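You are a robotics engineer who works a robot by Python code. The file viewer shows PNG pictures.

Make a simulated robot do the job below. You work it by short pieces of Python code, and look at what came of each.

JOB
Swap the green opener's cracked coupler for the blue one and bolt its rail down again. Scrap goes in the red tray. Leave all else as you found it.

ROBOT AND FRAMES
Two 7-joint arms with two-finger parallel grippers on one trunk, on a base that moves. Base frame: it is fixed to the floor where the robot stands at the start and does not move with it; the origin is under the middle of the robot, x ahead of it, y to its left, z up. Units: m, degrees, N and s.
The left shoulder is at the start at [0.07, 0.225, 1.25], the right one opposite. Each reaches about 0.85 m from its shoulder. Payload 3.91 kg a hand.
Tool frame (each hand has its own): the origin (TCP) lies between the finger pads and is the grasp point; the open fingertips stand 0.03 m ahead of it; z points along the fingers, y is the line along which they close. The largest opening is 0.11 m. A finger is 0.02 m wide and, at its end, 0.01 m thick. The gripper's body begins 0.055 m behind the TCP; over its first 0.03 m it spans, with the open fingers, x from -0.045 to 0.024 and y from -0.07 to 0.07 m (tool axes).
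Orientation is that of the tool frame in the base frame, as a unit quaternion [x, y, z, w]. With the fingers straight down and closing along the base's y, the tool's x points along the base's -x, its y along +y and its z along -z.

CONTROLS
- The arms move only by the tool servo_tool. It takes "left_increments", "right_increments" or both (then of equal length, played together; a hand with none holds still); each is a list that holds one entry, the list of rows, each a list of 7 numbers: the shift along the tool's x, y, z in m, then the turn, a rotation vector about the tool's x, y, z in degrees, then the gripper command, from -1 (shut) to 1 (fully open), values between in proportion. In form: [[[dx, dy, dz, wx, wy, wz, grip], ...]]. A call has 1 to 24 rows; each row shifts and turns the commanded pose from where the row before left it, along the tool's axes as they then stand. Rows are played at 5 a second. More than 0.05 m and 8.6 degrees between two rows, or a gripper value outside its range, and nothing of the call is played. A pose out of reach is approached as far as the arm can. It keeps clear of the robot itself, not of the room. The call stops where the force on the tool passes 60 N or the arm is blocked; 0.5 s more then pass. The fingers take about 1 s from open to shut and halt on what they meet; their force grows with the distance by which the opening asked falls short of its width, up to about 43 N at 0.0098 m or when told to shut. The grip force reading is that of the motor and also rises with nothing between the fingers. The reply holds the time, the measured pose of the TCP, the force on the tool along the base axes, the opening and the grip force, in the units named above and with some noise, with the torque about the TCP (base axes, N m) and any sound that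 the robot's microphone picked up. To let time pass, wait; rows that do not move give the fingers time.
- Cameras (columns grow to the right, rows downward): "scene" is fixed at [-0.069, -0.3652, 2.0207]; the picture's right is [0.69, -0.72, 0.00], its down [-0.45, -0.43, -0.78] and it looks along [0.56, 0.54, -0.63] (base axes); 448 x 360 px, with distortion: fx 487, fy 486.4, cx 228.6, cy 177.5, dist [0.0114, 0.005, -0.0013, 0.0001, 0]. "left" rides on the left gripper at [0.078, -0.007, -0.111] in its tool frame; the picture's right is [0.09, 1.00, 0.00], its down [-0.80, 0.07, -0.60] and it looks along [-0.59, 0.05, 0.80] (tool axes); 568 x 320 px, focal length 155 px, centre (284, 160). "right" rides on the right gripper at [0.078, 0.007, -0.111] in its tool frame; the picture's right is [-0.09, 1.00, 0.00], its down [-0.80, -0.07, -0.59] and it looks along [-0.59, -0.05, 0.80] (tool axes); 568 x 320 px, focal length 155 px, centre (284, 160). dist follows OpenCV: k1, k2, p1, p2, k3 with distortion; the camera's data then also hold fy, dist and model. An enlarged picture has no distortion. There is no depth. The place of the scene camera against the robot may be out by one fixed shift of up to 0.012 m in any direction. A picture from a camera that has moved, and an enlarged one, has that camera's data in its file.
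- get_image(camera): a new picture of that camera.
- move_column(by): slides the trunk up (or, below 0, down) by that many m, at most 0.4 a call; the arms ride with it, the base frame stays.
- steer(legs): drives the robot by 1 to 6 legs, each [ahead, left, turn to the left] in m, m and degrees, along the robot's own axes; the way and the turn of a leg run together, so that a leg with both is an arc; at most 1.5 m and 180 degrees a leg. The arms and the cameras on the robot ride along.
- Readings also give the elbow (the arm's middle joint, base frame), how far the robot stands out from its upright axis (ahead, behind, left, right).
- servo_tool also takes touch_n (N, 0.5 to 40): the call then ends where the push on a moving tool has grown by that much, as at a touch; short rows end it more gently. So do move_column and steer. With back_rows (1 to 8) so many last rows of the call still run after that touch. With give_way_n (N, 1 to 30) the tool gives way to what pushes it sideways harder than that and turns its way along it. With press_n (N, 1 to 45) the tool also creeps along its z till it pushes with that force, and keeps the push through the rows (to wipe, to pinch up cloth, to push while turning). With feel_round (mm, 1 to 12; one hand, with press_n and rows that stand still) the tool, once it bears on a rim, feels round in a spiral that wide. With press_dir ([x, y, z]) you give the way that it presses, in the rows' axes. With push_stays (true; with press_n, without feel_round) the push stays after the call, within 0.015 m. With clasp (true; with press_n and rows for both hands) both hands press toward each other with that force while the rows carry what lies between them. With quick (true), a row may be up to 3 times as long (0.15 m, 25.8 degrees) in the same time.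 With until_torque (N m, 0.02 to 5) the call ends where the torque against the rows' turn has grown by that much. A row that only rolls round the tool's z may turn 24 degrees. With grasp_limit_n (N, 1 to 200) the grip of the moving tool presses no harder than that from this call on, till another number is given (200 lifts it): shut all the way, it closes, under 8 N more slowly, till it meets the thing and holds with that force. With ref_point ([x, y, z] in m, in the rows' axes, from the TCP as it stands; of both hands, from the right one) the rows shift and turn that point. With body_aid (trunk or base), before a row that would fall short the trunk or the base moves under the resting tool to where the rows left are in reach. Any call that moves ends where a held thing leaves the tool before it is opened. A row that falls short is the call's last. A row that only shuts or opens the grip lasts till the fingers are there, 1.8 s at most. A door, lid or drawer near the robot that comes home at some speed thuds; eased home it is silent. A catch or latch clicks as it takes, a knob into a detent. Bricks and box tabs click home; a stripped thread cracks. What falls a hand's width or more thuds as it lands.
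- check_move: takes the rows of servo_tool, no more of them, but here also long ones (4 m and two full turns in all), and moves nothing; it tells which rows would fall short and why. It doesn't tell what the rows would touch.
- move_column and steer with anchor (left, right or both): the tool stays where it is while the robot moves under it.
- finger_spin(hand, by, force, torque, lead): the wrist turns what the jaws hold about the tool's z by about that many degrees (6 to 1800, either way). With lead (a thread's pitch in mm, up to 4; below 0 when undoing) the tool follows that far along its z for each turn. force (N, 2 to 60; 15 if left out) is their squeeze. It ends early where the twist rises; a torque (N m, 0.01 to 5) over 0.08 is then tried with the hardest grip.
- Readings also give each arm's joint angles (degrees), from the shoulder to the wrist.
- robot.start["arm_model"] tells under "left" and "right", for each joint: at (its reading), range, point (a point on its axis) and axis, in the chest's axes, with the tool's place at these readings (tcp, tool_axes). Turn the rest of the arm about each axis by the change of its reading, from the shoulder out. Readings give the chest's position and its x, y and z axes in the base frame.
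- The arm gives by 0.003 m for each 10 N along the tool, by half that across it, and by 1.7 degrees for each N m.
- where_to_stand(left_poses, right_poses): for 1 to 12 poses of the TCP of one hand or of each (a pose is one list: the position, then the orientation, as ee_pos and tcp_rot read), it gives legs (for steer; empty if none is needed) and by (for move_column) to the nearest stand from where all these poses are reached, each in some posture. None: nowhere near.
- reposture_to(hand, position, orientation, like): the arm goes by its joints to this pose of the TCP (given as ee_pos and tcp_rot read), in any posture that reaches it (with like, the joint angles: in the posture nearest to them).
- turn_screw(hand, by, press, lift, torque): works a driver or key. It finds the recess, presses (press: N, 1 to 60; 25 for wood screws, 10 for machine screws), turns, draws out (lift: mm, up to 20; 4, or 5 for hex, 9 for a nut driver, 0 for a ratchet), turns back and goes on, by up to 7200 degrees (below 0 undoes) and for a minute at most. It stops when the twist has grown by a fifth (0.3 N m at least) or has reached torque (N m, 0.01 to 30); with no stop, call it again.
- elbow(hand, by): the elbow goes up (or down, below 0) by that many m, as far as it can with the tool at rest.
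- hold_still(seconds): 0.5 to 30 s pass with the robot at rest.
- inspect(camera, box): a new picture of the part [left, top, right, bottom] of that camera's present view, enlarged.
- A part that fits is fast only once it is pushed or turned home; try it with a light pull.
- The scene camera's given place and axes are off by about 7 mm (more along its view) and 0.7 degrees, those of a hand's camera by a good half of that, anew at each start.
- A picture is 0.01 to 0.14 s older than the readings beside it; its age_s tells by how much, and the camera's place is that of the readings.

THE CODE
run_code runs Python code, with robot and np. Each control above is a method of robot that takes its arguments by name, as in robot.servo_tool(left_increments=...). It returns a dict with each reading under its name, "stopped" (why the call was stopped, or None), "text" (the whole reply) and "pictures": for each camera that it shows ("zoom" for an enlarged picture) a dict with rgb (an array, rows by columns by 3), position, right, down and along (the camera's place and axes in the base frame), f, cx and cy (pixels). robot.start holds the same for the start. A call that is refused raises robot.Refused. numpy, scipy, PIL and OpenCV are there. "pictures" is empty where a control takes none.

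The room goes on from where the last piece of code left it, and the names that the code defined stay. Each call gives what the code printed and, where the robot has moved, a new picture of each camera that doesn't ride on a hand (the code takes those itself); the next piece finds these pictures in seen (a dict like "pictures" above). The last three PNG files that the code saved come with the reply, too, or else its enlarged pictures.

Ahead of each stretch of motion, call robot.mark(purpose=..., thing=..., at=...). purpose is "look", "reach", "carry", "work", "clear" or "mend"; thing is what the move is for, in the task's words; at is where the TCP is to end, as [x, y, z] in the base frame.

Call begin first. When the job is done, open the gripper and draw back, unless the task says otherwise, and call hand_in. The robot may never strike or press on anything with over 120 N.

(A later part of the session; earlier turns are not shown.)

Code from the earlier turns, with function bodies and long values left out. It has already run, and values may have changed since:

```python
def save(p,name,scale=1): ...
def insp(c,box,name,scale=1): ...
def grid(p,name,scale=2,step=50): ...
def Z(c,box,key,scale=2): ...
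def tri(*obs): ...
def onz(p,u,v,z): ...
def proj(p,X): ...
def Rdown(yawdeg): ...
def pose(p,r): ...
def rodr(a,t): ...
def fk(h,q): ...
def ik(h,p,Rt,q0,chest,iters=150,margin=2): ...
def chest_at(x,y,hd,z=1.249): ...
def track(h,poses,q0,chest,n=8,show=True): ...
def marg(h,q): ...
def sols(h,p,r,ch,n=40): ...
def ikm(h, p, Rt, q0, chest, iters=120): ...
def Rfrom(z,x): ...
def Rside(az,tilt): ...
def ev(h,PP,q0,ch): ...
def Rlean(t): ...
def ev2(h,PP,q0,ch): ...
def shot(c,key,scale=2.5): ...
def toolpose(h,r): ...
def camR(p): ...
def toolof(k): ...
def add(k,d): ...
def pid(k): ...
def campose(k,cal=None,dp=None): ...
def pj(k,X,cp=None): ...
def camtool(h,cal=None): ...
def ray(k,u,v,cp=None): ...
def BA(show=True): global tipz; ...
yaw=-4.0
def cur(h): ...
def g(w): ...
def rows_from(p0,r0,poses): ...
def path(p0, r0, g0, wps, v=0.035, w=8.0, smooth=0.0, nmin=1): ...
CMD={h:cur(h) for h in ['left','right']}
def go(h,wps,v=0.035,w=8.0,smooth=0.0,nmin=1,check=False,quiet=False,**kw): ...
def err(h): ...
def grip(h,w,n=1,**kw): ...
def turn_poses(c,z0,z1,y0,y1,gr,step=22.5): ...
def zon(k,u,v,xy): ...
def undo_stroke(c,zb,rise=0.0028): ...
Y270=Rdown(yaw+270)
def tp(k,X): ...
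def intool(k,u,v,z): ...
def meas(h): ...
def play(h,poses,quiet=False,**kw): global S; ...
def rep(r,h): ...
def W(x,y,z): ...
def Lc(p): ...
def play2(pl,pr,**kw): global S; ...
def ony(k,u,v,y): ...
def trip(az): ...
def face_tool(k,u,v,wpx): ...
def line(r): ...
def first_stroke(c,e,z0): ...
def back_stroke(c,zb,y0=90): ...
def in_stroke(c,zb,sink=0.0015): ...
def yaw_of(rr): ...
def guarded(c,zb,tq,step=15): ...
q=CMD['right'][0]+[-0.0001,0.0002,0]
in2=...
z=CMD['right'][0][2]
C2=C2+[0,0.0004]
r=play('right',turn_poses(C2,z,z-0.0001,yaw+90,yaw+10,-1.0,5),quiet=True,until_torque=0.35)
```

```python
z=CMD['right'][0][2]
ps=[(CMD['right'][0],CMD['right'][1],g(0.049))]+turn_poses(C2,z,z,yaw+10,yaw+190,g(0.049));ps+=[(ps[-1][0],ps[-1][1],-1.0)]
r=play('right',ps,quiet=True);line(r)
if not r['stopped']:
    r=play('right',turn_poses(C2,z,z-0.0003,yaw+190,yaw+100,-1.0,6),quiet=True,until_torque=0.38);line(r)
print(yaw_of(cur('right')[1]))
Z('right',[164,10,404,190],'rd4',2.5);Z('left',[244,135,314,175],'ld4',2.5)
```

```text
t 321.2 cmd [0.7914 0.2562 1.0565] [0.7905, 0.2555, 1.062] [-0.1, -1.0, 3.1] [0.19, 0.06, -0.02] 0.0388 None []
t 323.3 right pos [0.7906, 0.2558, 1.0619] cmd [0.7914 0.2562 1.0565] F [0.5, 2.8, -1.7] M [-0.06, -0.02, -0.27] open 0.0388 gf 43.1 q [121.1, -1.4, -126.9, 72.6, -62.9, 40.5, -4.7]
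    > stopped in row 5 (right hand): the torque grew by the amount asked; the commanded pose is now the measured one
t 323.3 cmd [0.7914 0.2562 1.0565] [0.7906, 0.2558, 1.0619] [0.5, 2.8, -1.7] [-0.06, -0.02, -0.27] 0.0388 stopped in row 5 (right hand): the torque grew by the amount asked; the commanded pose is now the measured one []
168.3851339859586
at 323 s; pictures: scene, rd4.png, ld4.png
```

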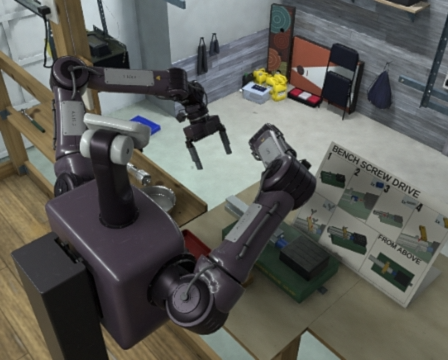

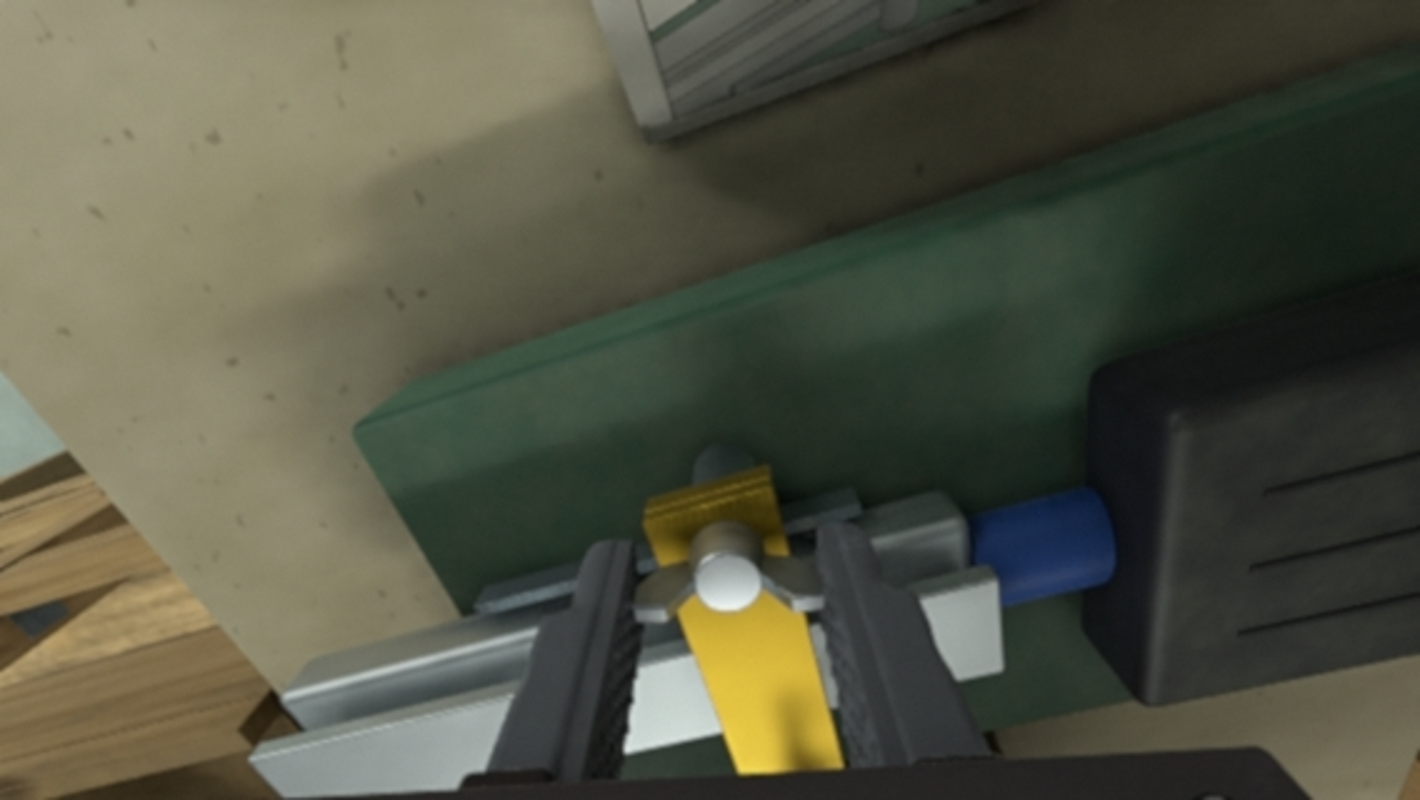

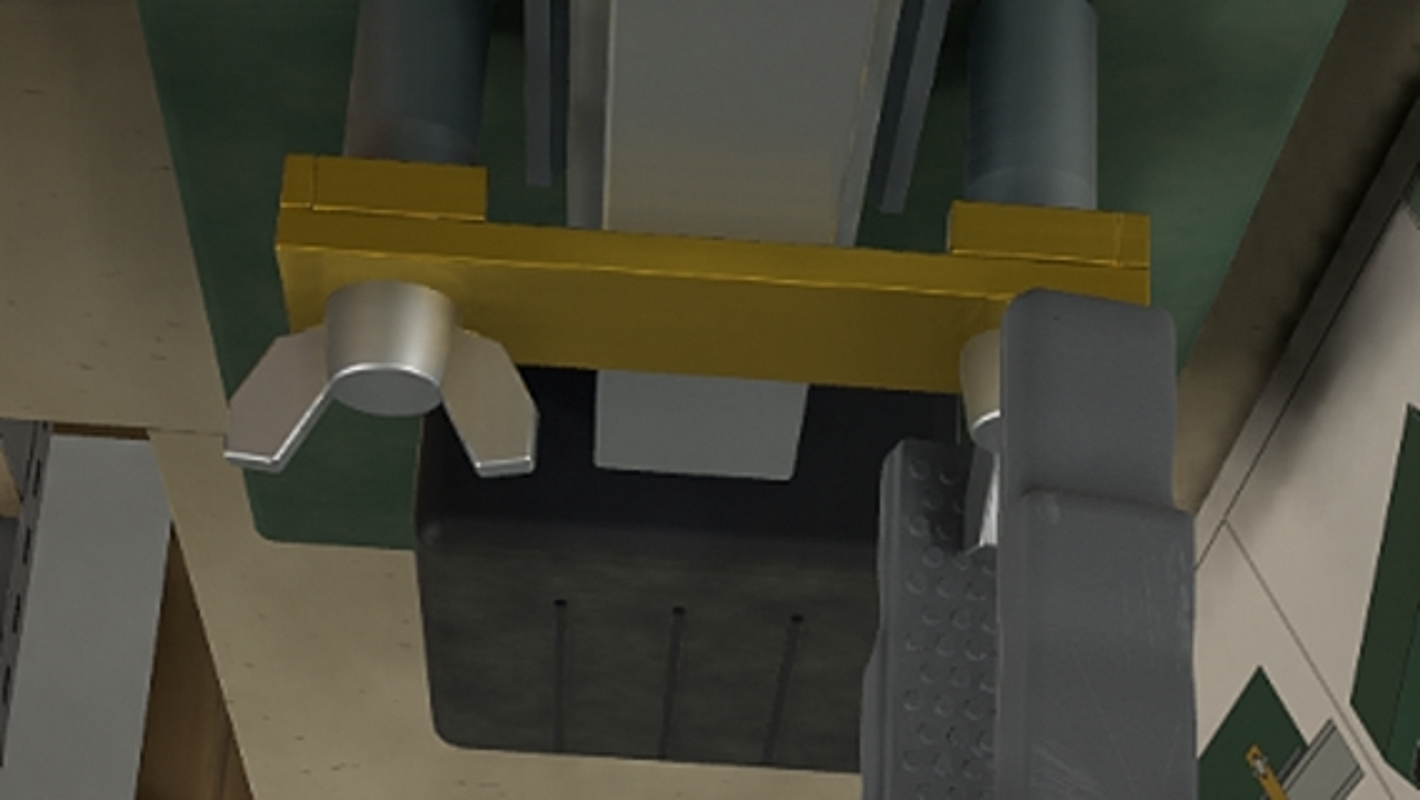

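```python
CMD['right']=meas('right');pc,rc=CMD['right'];print(pc)
robot.mark(purpose='clear',thing='far wing screw',at=[float(x) for x in pc+[0,0,0.03]])
grip('right',0.053)
Y100=Rdown(yaw+100);N1=np.array([0.7075,0.2612,1.06])
robot.mark(purpose='reach',thing='near wing screw',at=[float(x) for x in N1])
go('right',[(pc+[0,0,0.028],rc,g(0.053),1.8),(N1+[0,0,0.03],Y100,g(0.053))],smooth=0.5)
```

```text
[0.79086697 0.25523417 1.06139919]
t 324.0 right pos [0.791, 0.2553, 1.0622] cmd [0.7909 0.2552 1.0614] F [0.5, 0.1, 0.8] M [0.0, -0.02, -0.02] open 0.0539 gf 0.0 q [121.2, -1.6, -127.1, 72.4, -62.9, 40.8, -5.2]
    > right_mean force: [-0.3, 0.3, -0.43]
t 326.8 right pos [0.707, 0.2592, 1.0902] cmd [0.7075 0.2612 1.09  ] F [-0.6, -0.6, 0.1] M [-0.02, 0.02, 0.03] open 0.0539 gf 0.0 q [124.5, 8.8, -113.6, 93.2, -70.5, 32.7, 72.8]
at 327 s; pictures: scene
```

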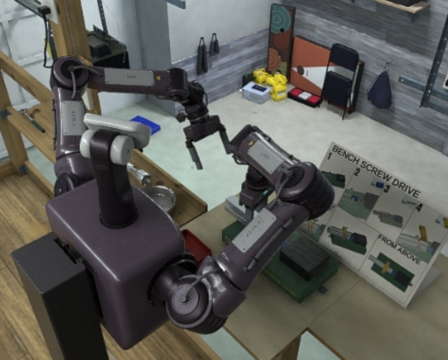

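```python
p,_=err('right')
Z('right',[224,85,354,165],'re1',2.5)
print(tp('re1',[0,0,p[2]-1.039]))
```

```text
at [0.7074 0.2592 1.0895] minus cmd (mm) [-0.1 -2.  -0.5] rot [-0.26 -0.04  0.26]
[697.8 436.1]
at 327 s; pictures: re1.png
```

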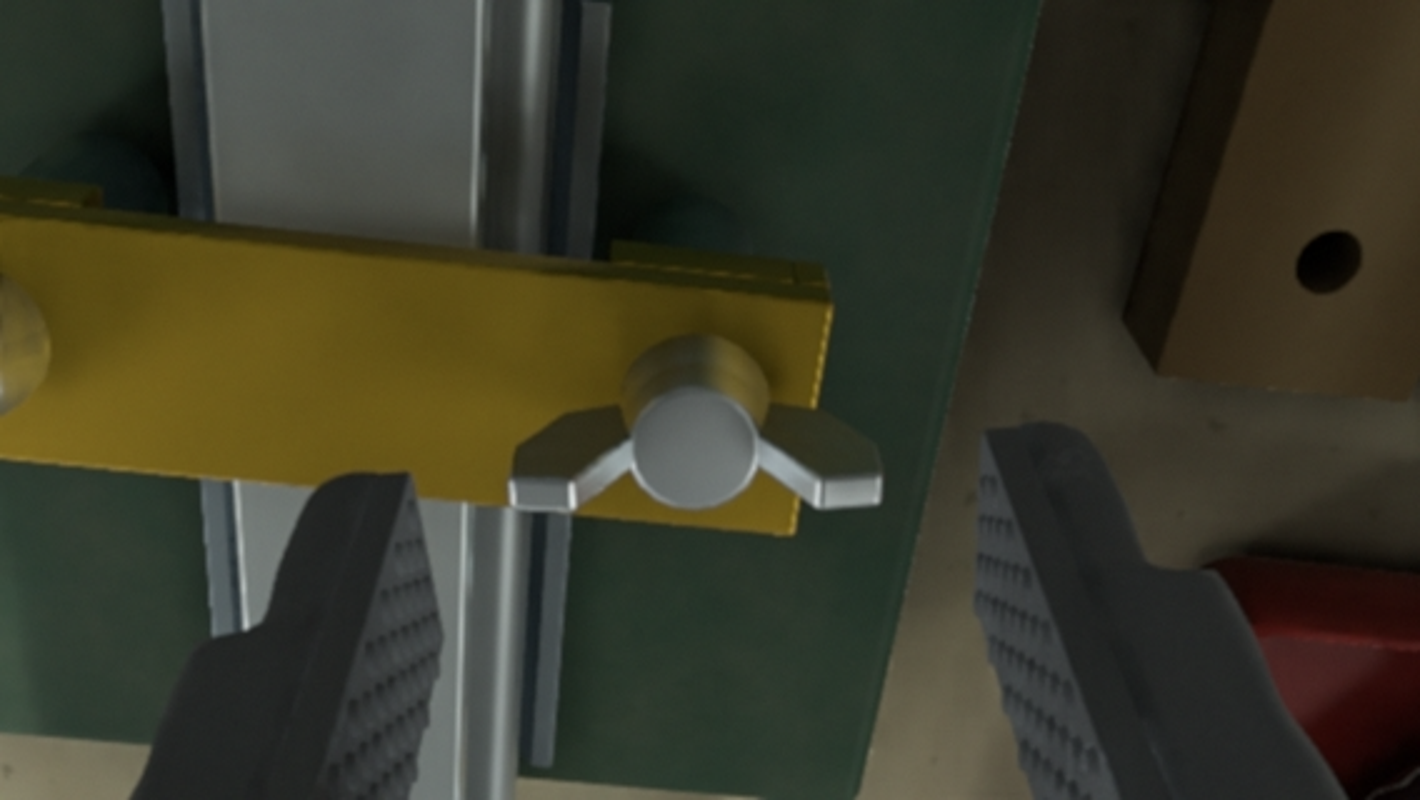

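```python
off=Y100.apply(intool('re1',695,447,1.0898-1.039));w=Y100.apply(intool('re1',849,491,0.0402)-intool('re1',543,494,0.0402));print(off,np.degrees(np.arctan2(-w[0],w[1]))-yaw)
yw=np.degrees(np.arctan2(-w[0],w[1]))-yaw
N1=N1+[off[0]*0.7,off[1]*0.7,-0.0005]
go('right',[(N1,Rdown(yaw+yw),g(0.049))],v=0.014)
r=grip('right',0,1)
robot.mark(purpose='work',thing='near wing screw (tighten)',at=[float(x) for x in N1])
r=play('right',turn_poses(N1,N1[2],N1[2]-0.0003,yaw+yw,yaw+8,-1.0,5),quiet=True,until_torque=0.45);line(r)
print(yaw_of(cur('right')[1]))
Z('right',[164,10,404,190],'re2',2.5);Z('left',[244,135,314,175],'le2',2.5)
```

```text
[ 0.00026406  0.00145379 -0.0508    ] 95.95532610702095
t 327.8 right pos [0.7081, 0.261, 1.0602] cmd [0.7077 0.2622 1.0595] F [0.4, 0.0, -0.1] M [0.02, 0.01, -0.04] open 0.0507 gf 0.0 q [120.4, 8.7, -114.1, 93.6, -69.1, 28.5, 77.6]
t 329.2 right pos [0.7079, 0.2612, 1.0606] cmd [0.7077 0.2622 1.0595] F [0.8, 0.7, 1.0] M [-0.02, 0.11, -0.02] open 0.0382 gf 42.9 q [120.4, 9.0, -114.0, 93.7, -69.1, 28.5, 77.6]
    > right_mean force: [0.5, 0.18, 0.47]
t 334.9 right pos [0.7079, 0.2612, 1.0604] cmd [0.7077 0.2622 1.0592] F [-0.7, 1.5, 0.6] M [-0.33, -0.08, -0.18] open 0.0382 gf 42.8 q [117.1, 9.9, -109.9, 92.6, -73.8, 25.9, 151.4]
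    > stopped in row 17 (right hand): the torque grew by the amount asked; the commanded pose is now the measured one
t 334.9 cmd [0.7077 0.2622 1.0592] [0.7079, 0.2612, 1.0604] [-0.7, 1.5, 0.6] [-0.33, -0.08, -0.18] 0.0382 stopped in row 17 (right hand): the torque grew by the amount asked; the commanded pose is now the measured one []
20.459698628614596
at 335 s; pictures: scene, re2.png, le2.png
```

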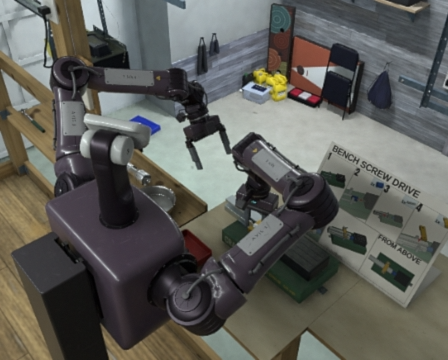

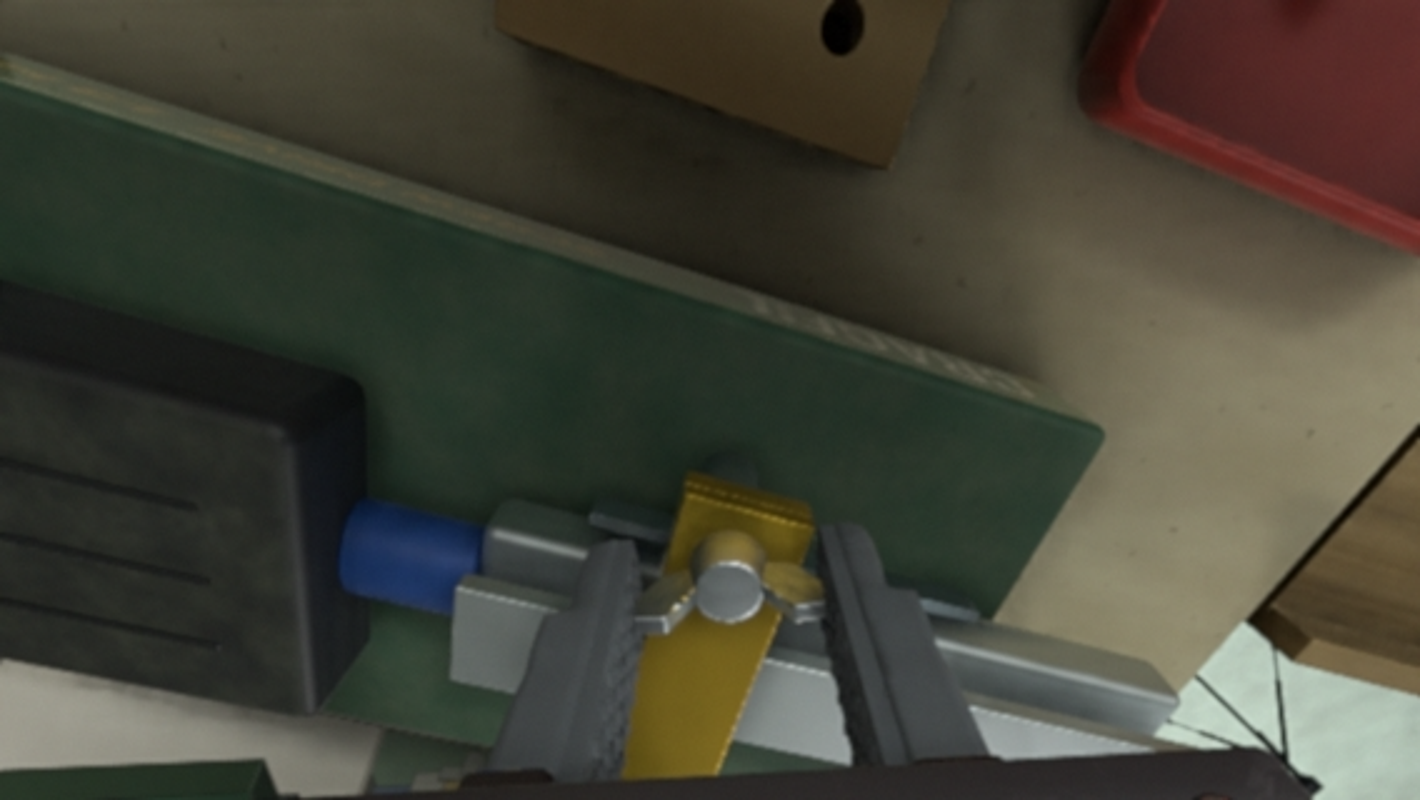

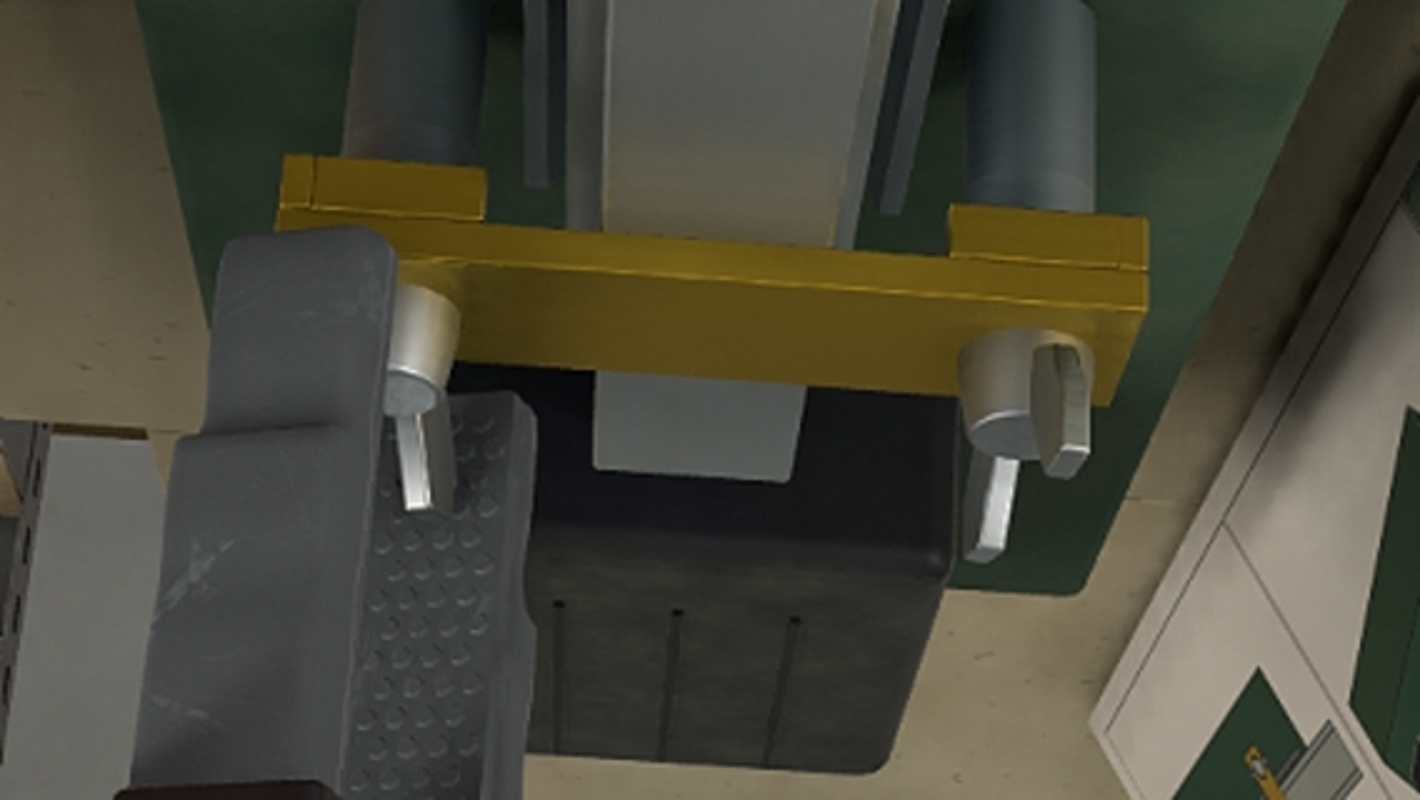

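```python
CMD['right']=meas('right');pc,rc=CMD['right']
robot.mark(purpose='clear',thing='near wing screw',at=[0.61,0.17,1.17])
grip('right',0.055)
go('right',[(pc+[0,0,0.04],rc,g(0.062),2),([0.61,0.17,1.17],rc,1.0)],v=0.028,smooth=0.6)
```

```text
t 335.6 right pos [0.7069, 0.2605, 1.0602] cmd [0.7078 0.2618 1.0603] F [-0.7, 0.0, -0.1] M [-0.03, 0.01, -0.02] open 0.0546 gf 0.0 q [117.2, 9.9, -110.0, 92.5, -73.9, 26.0, 150.8]
    > right_mean force: [0.05, 0.86, -0.98]
t 337.9 right pos [0.6085, 0.1681, 1.1691] cmd [0.61 0.17 1.17] F [0.1, -0.6, 0.0] M [0.0, 0.06, 0.04] open 0.1099 gf 0.1 q [145.5, 30.1, -114.3, 120.3, -71.5, 43.3, 156.0]
at 338 s; pictures: scene
```

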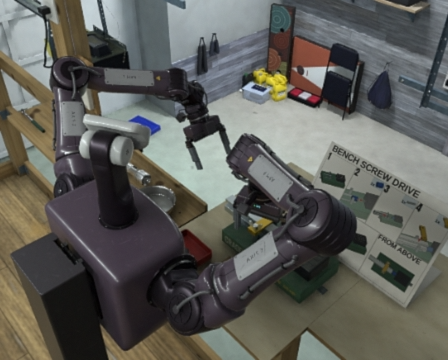

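```python
shot('right','rEnd')
c=pj('rEnd',W(0,-0.035,1.01))/2.5
Z('right',[c[0]-50,c[1]-35,c[0]+50,c[1]+35],'rEnd1',2.5);Z('left',[244,135,314,175],'lEnd',2.5)
```

```text
at 338 s; pictures: rEnd.png, rEnd1.png, lEnd.png
```

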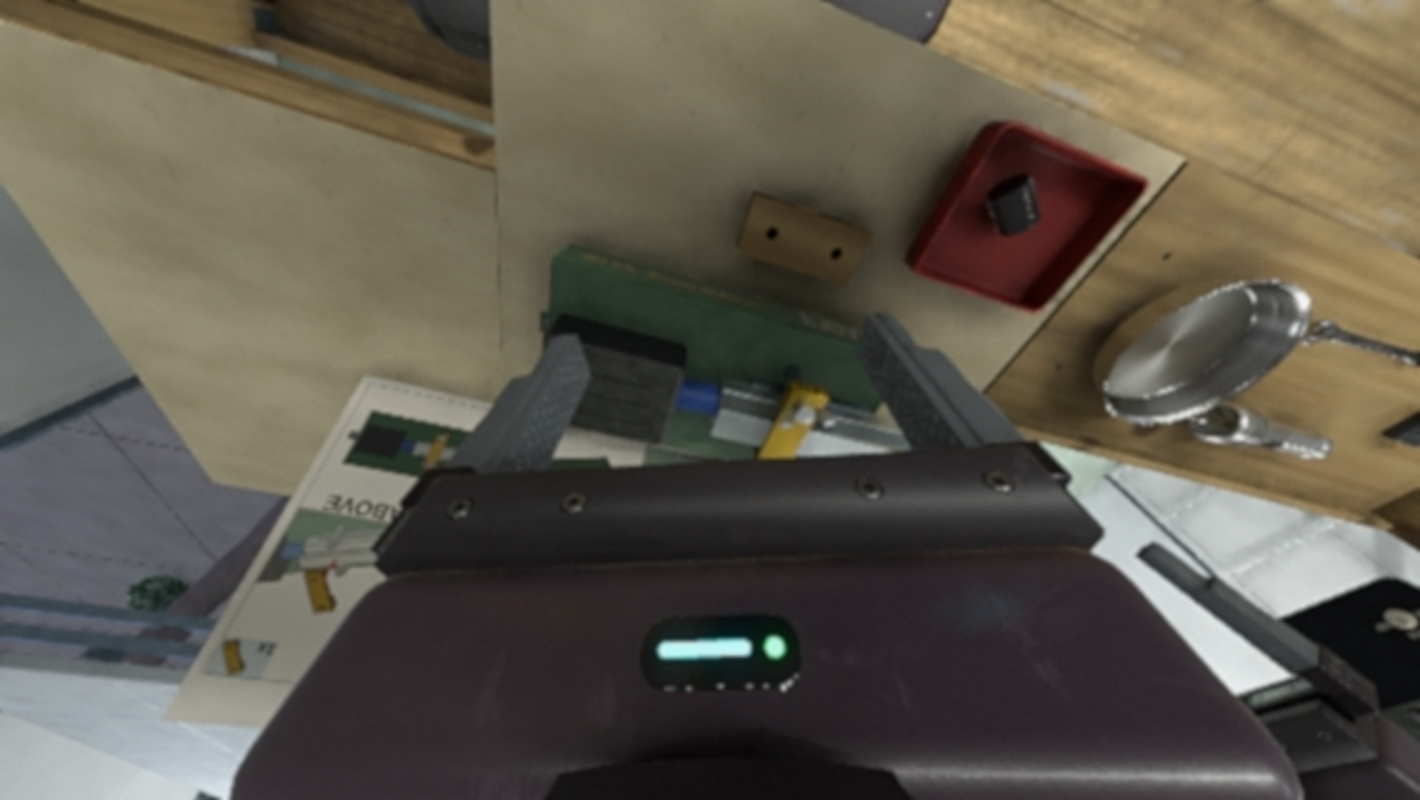

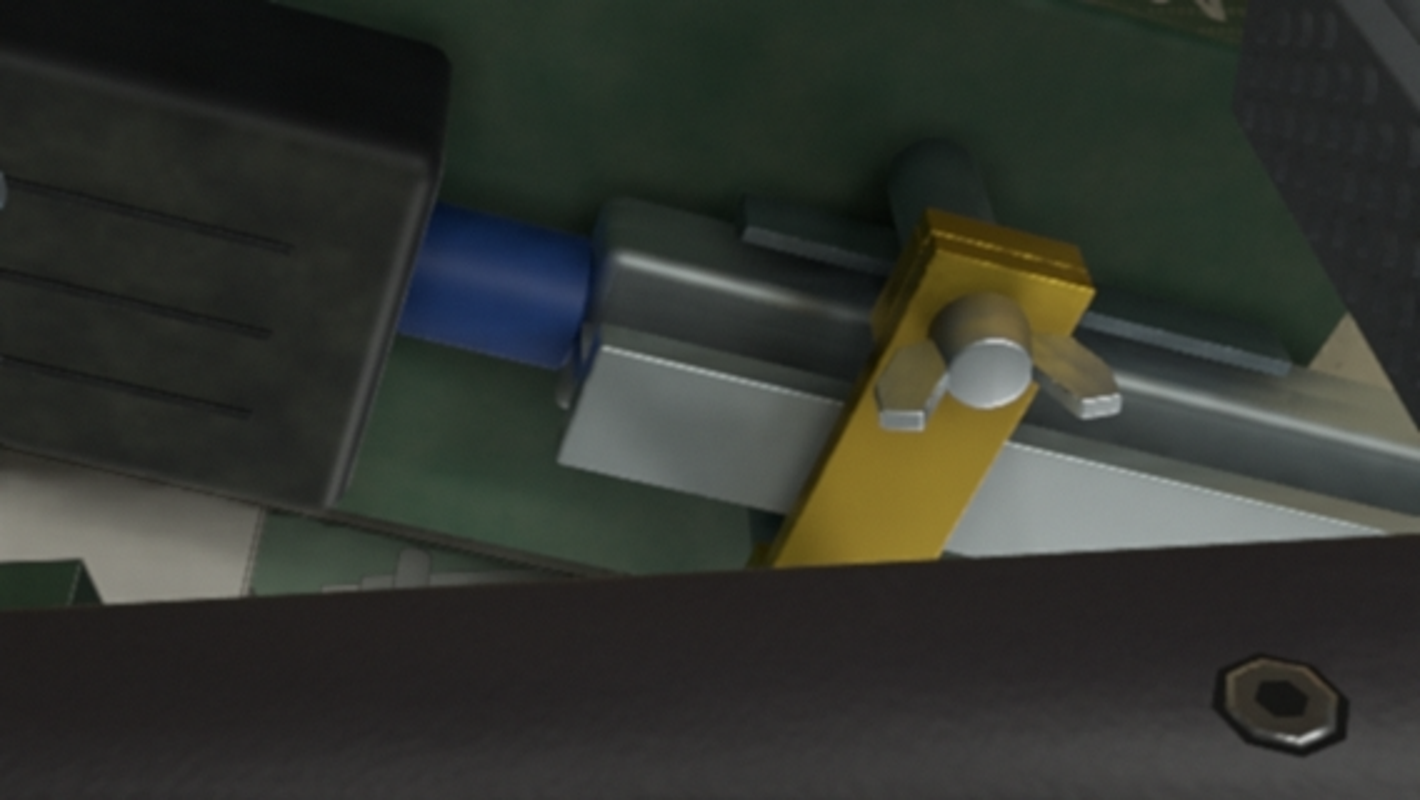

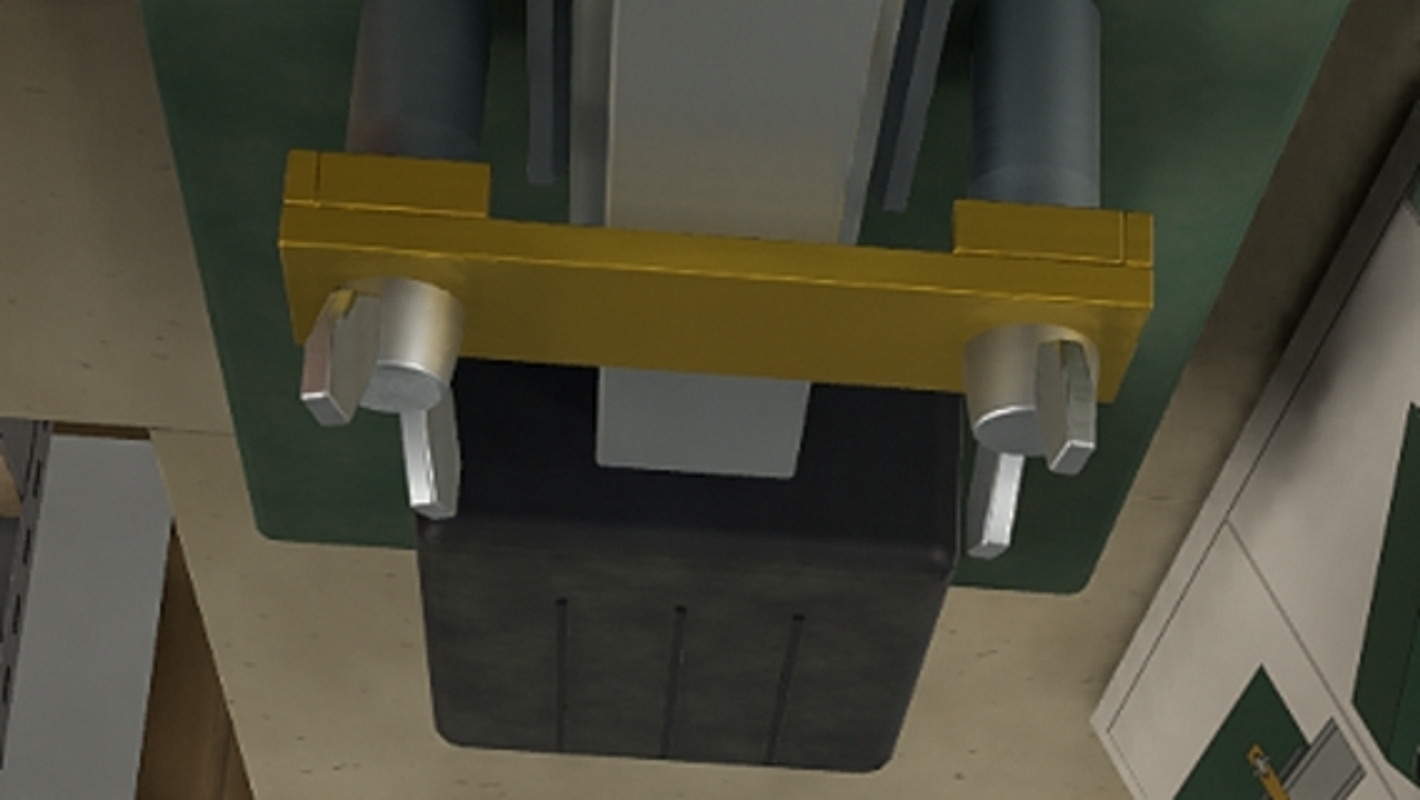

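Request:
hand_in()

```text
Handed in.
```

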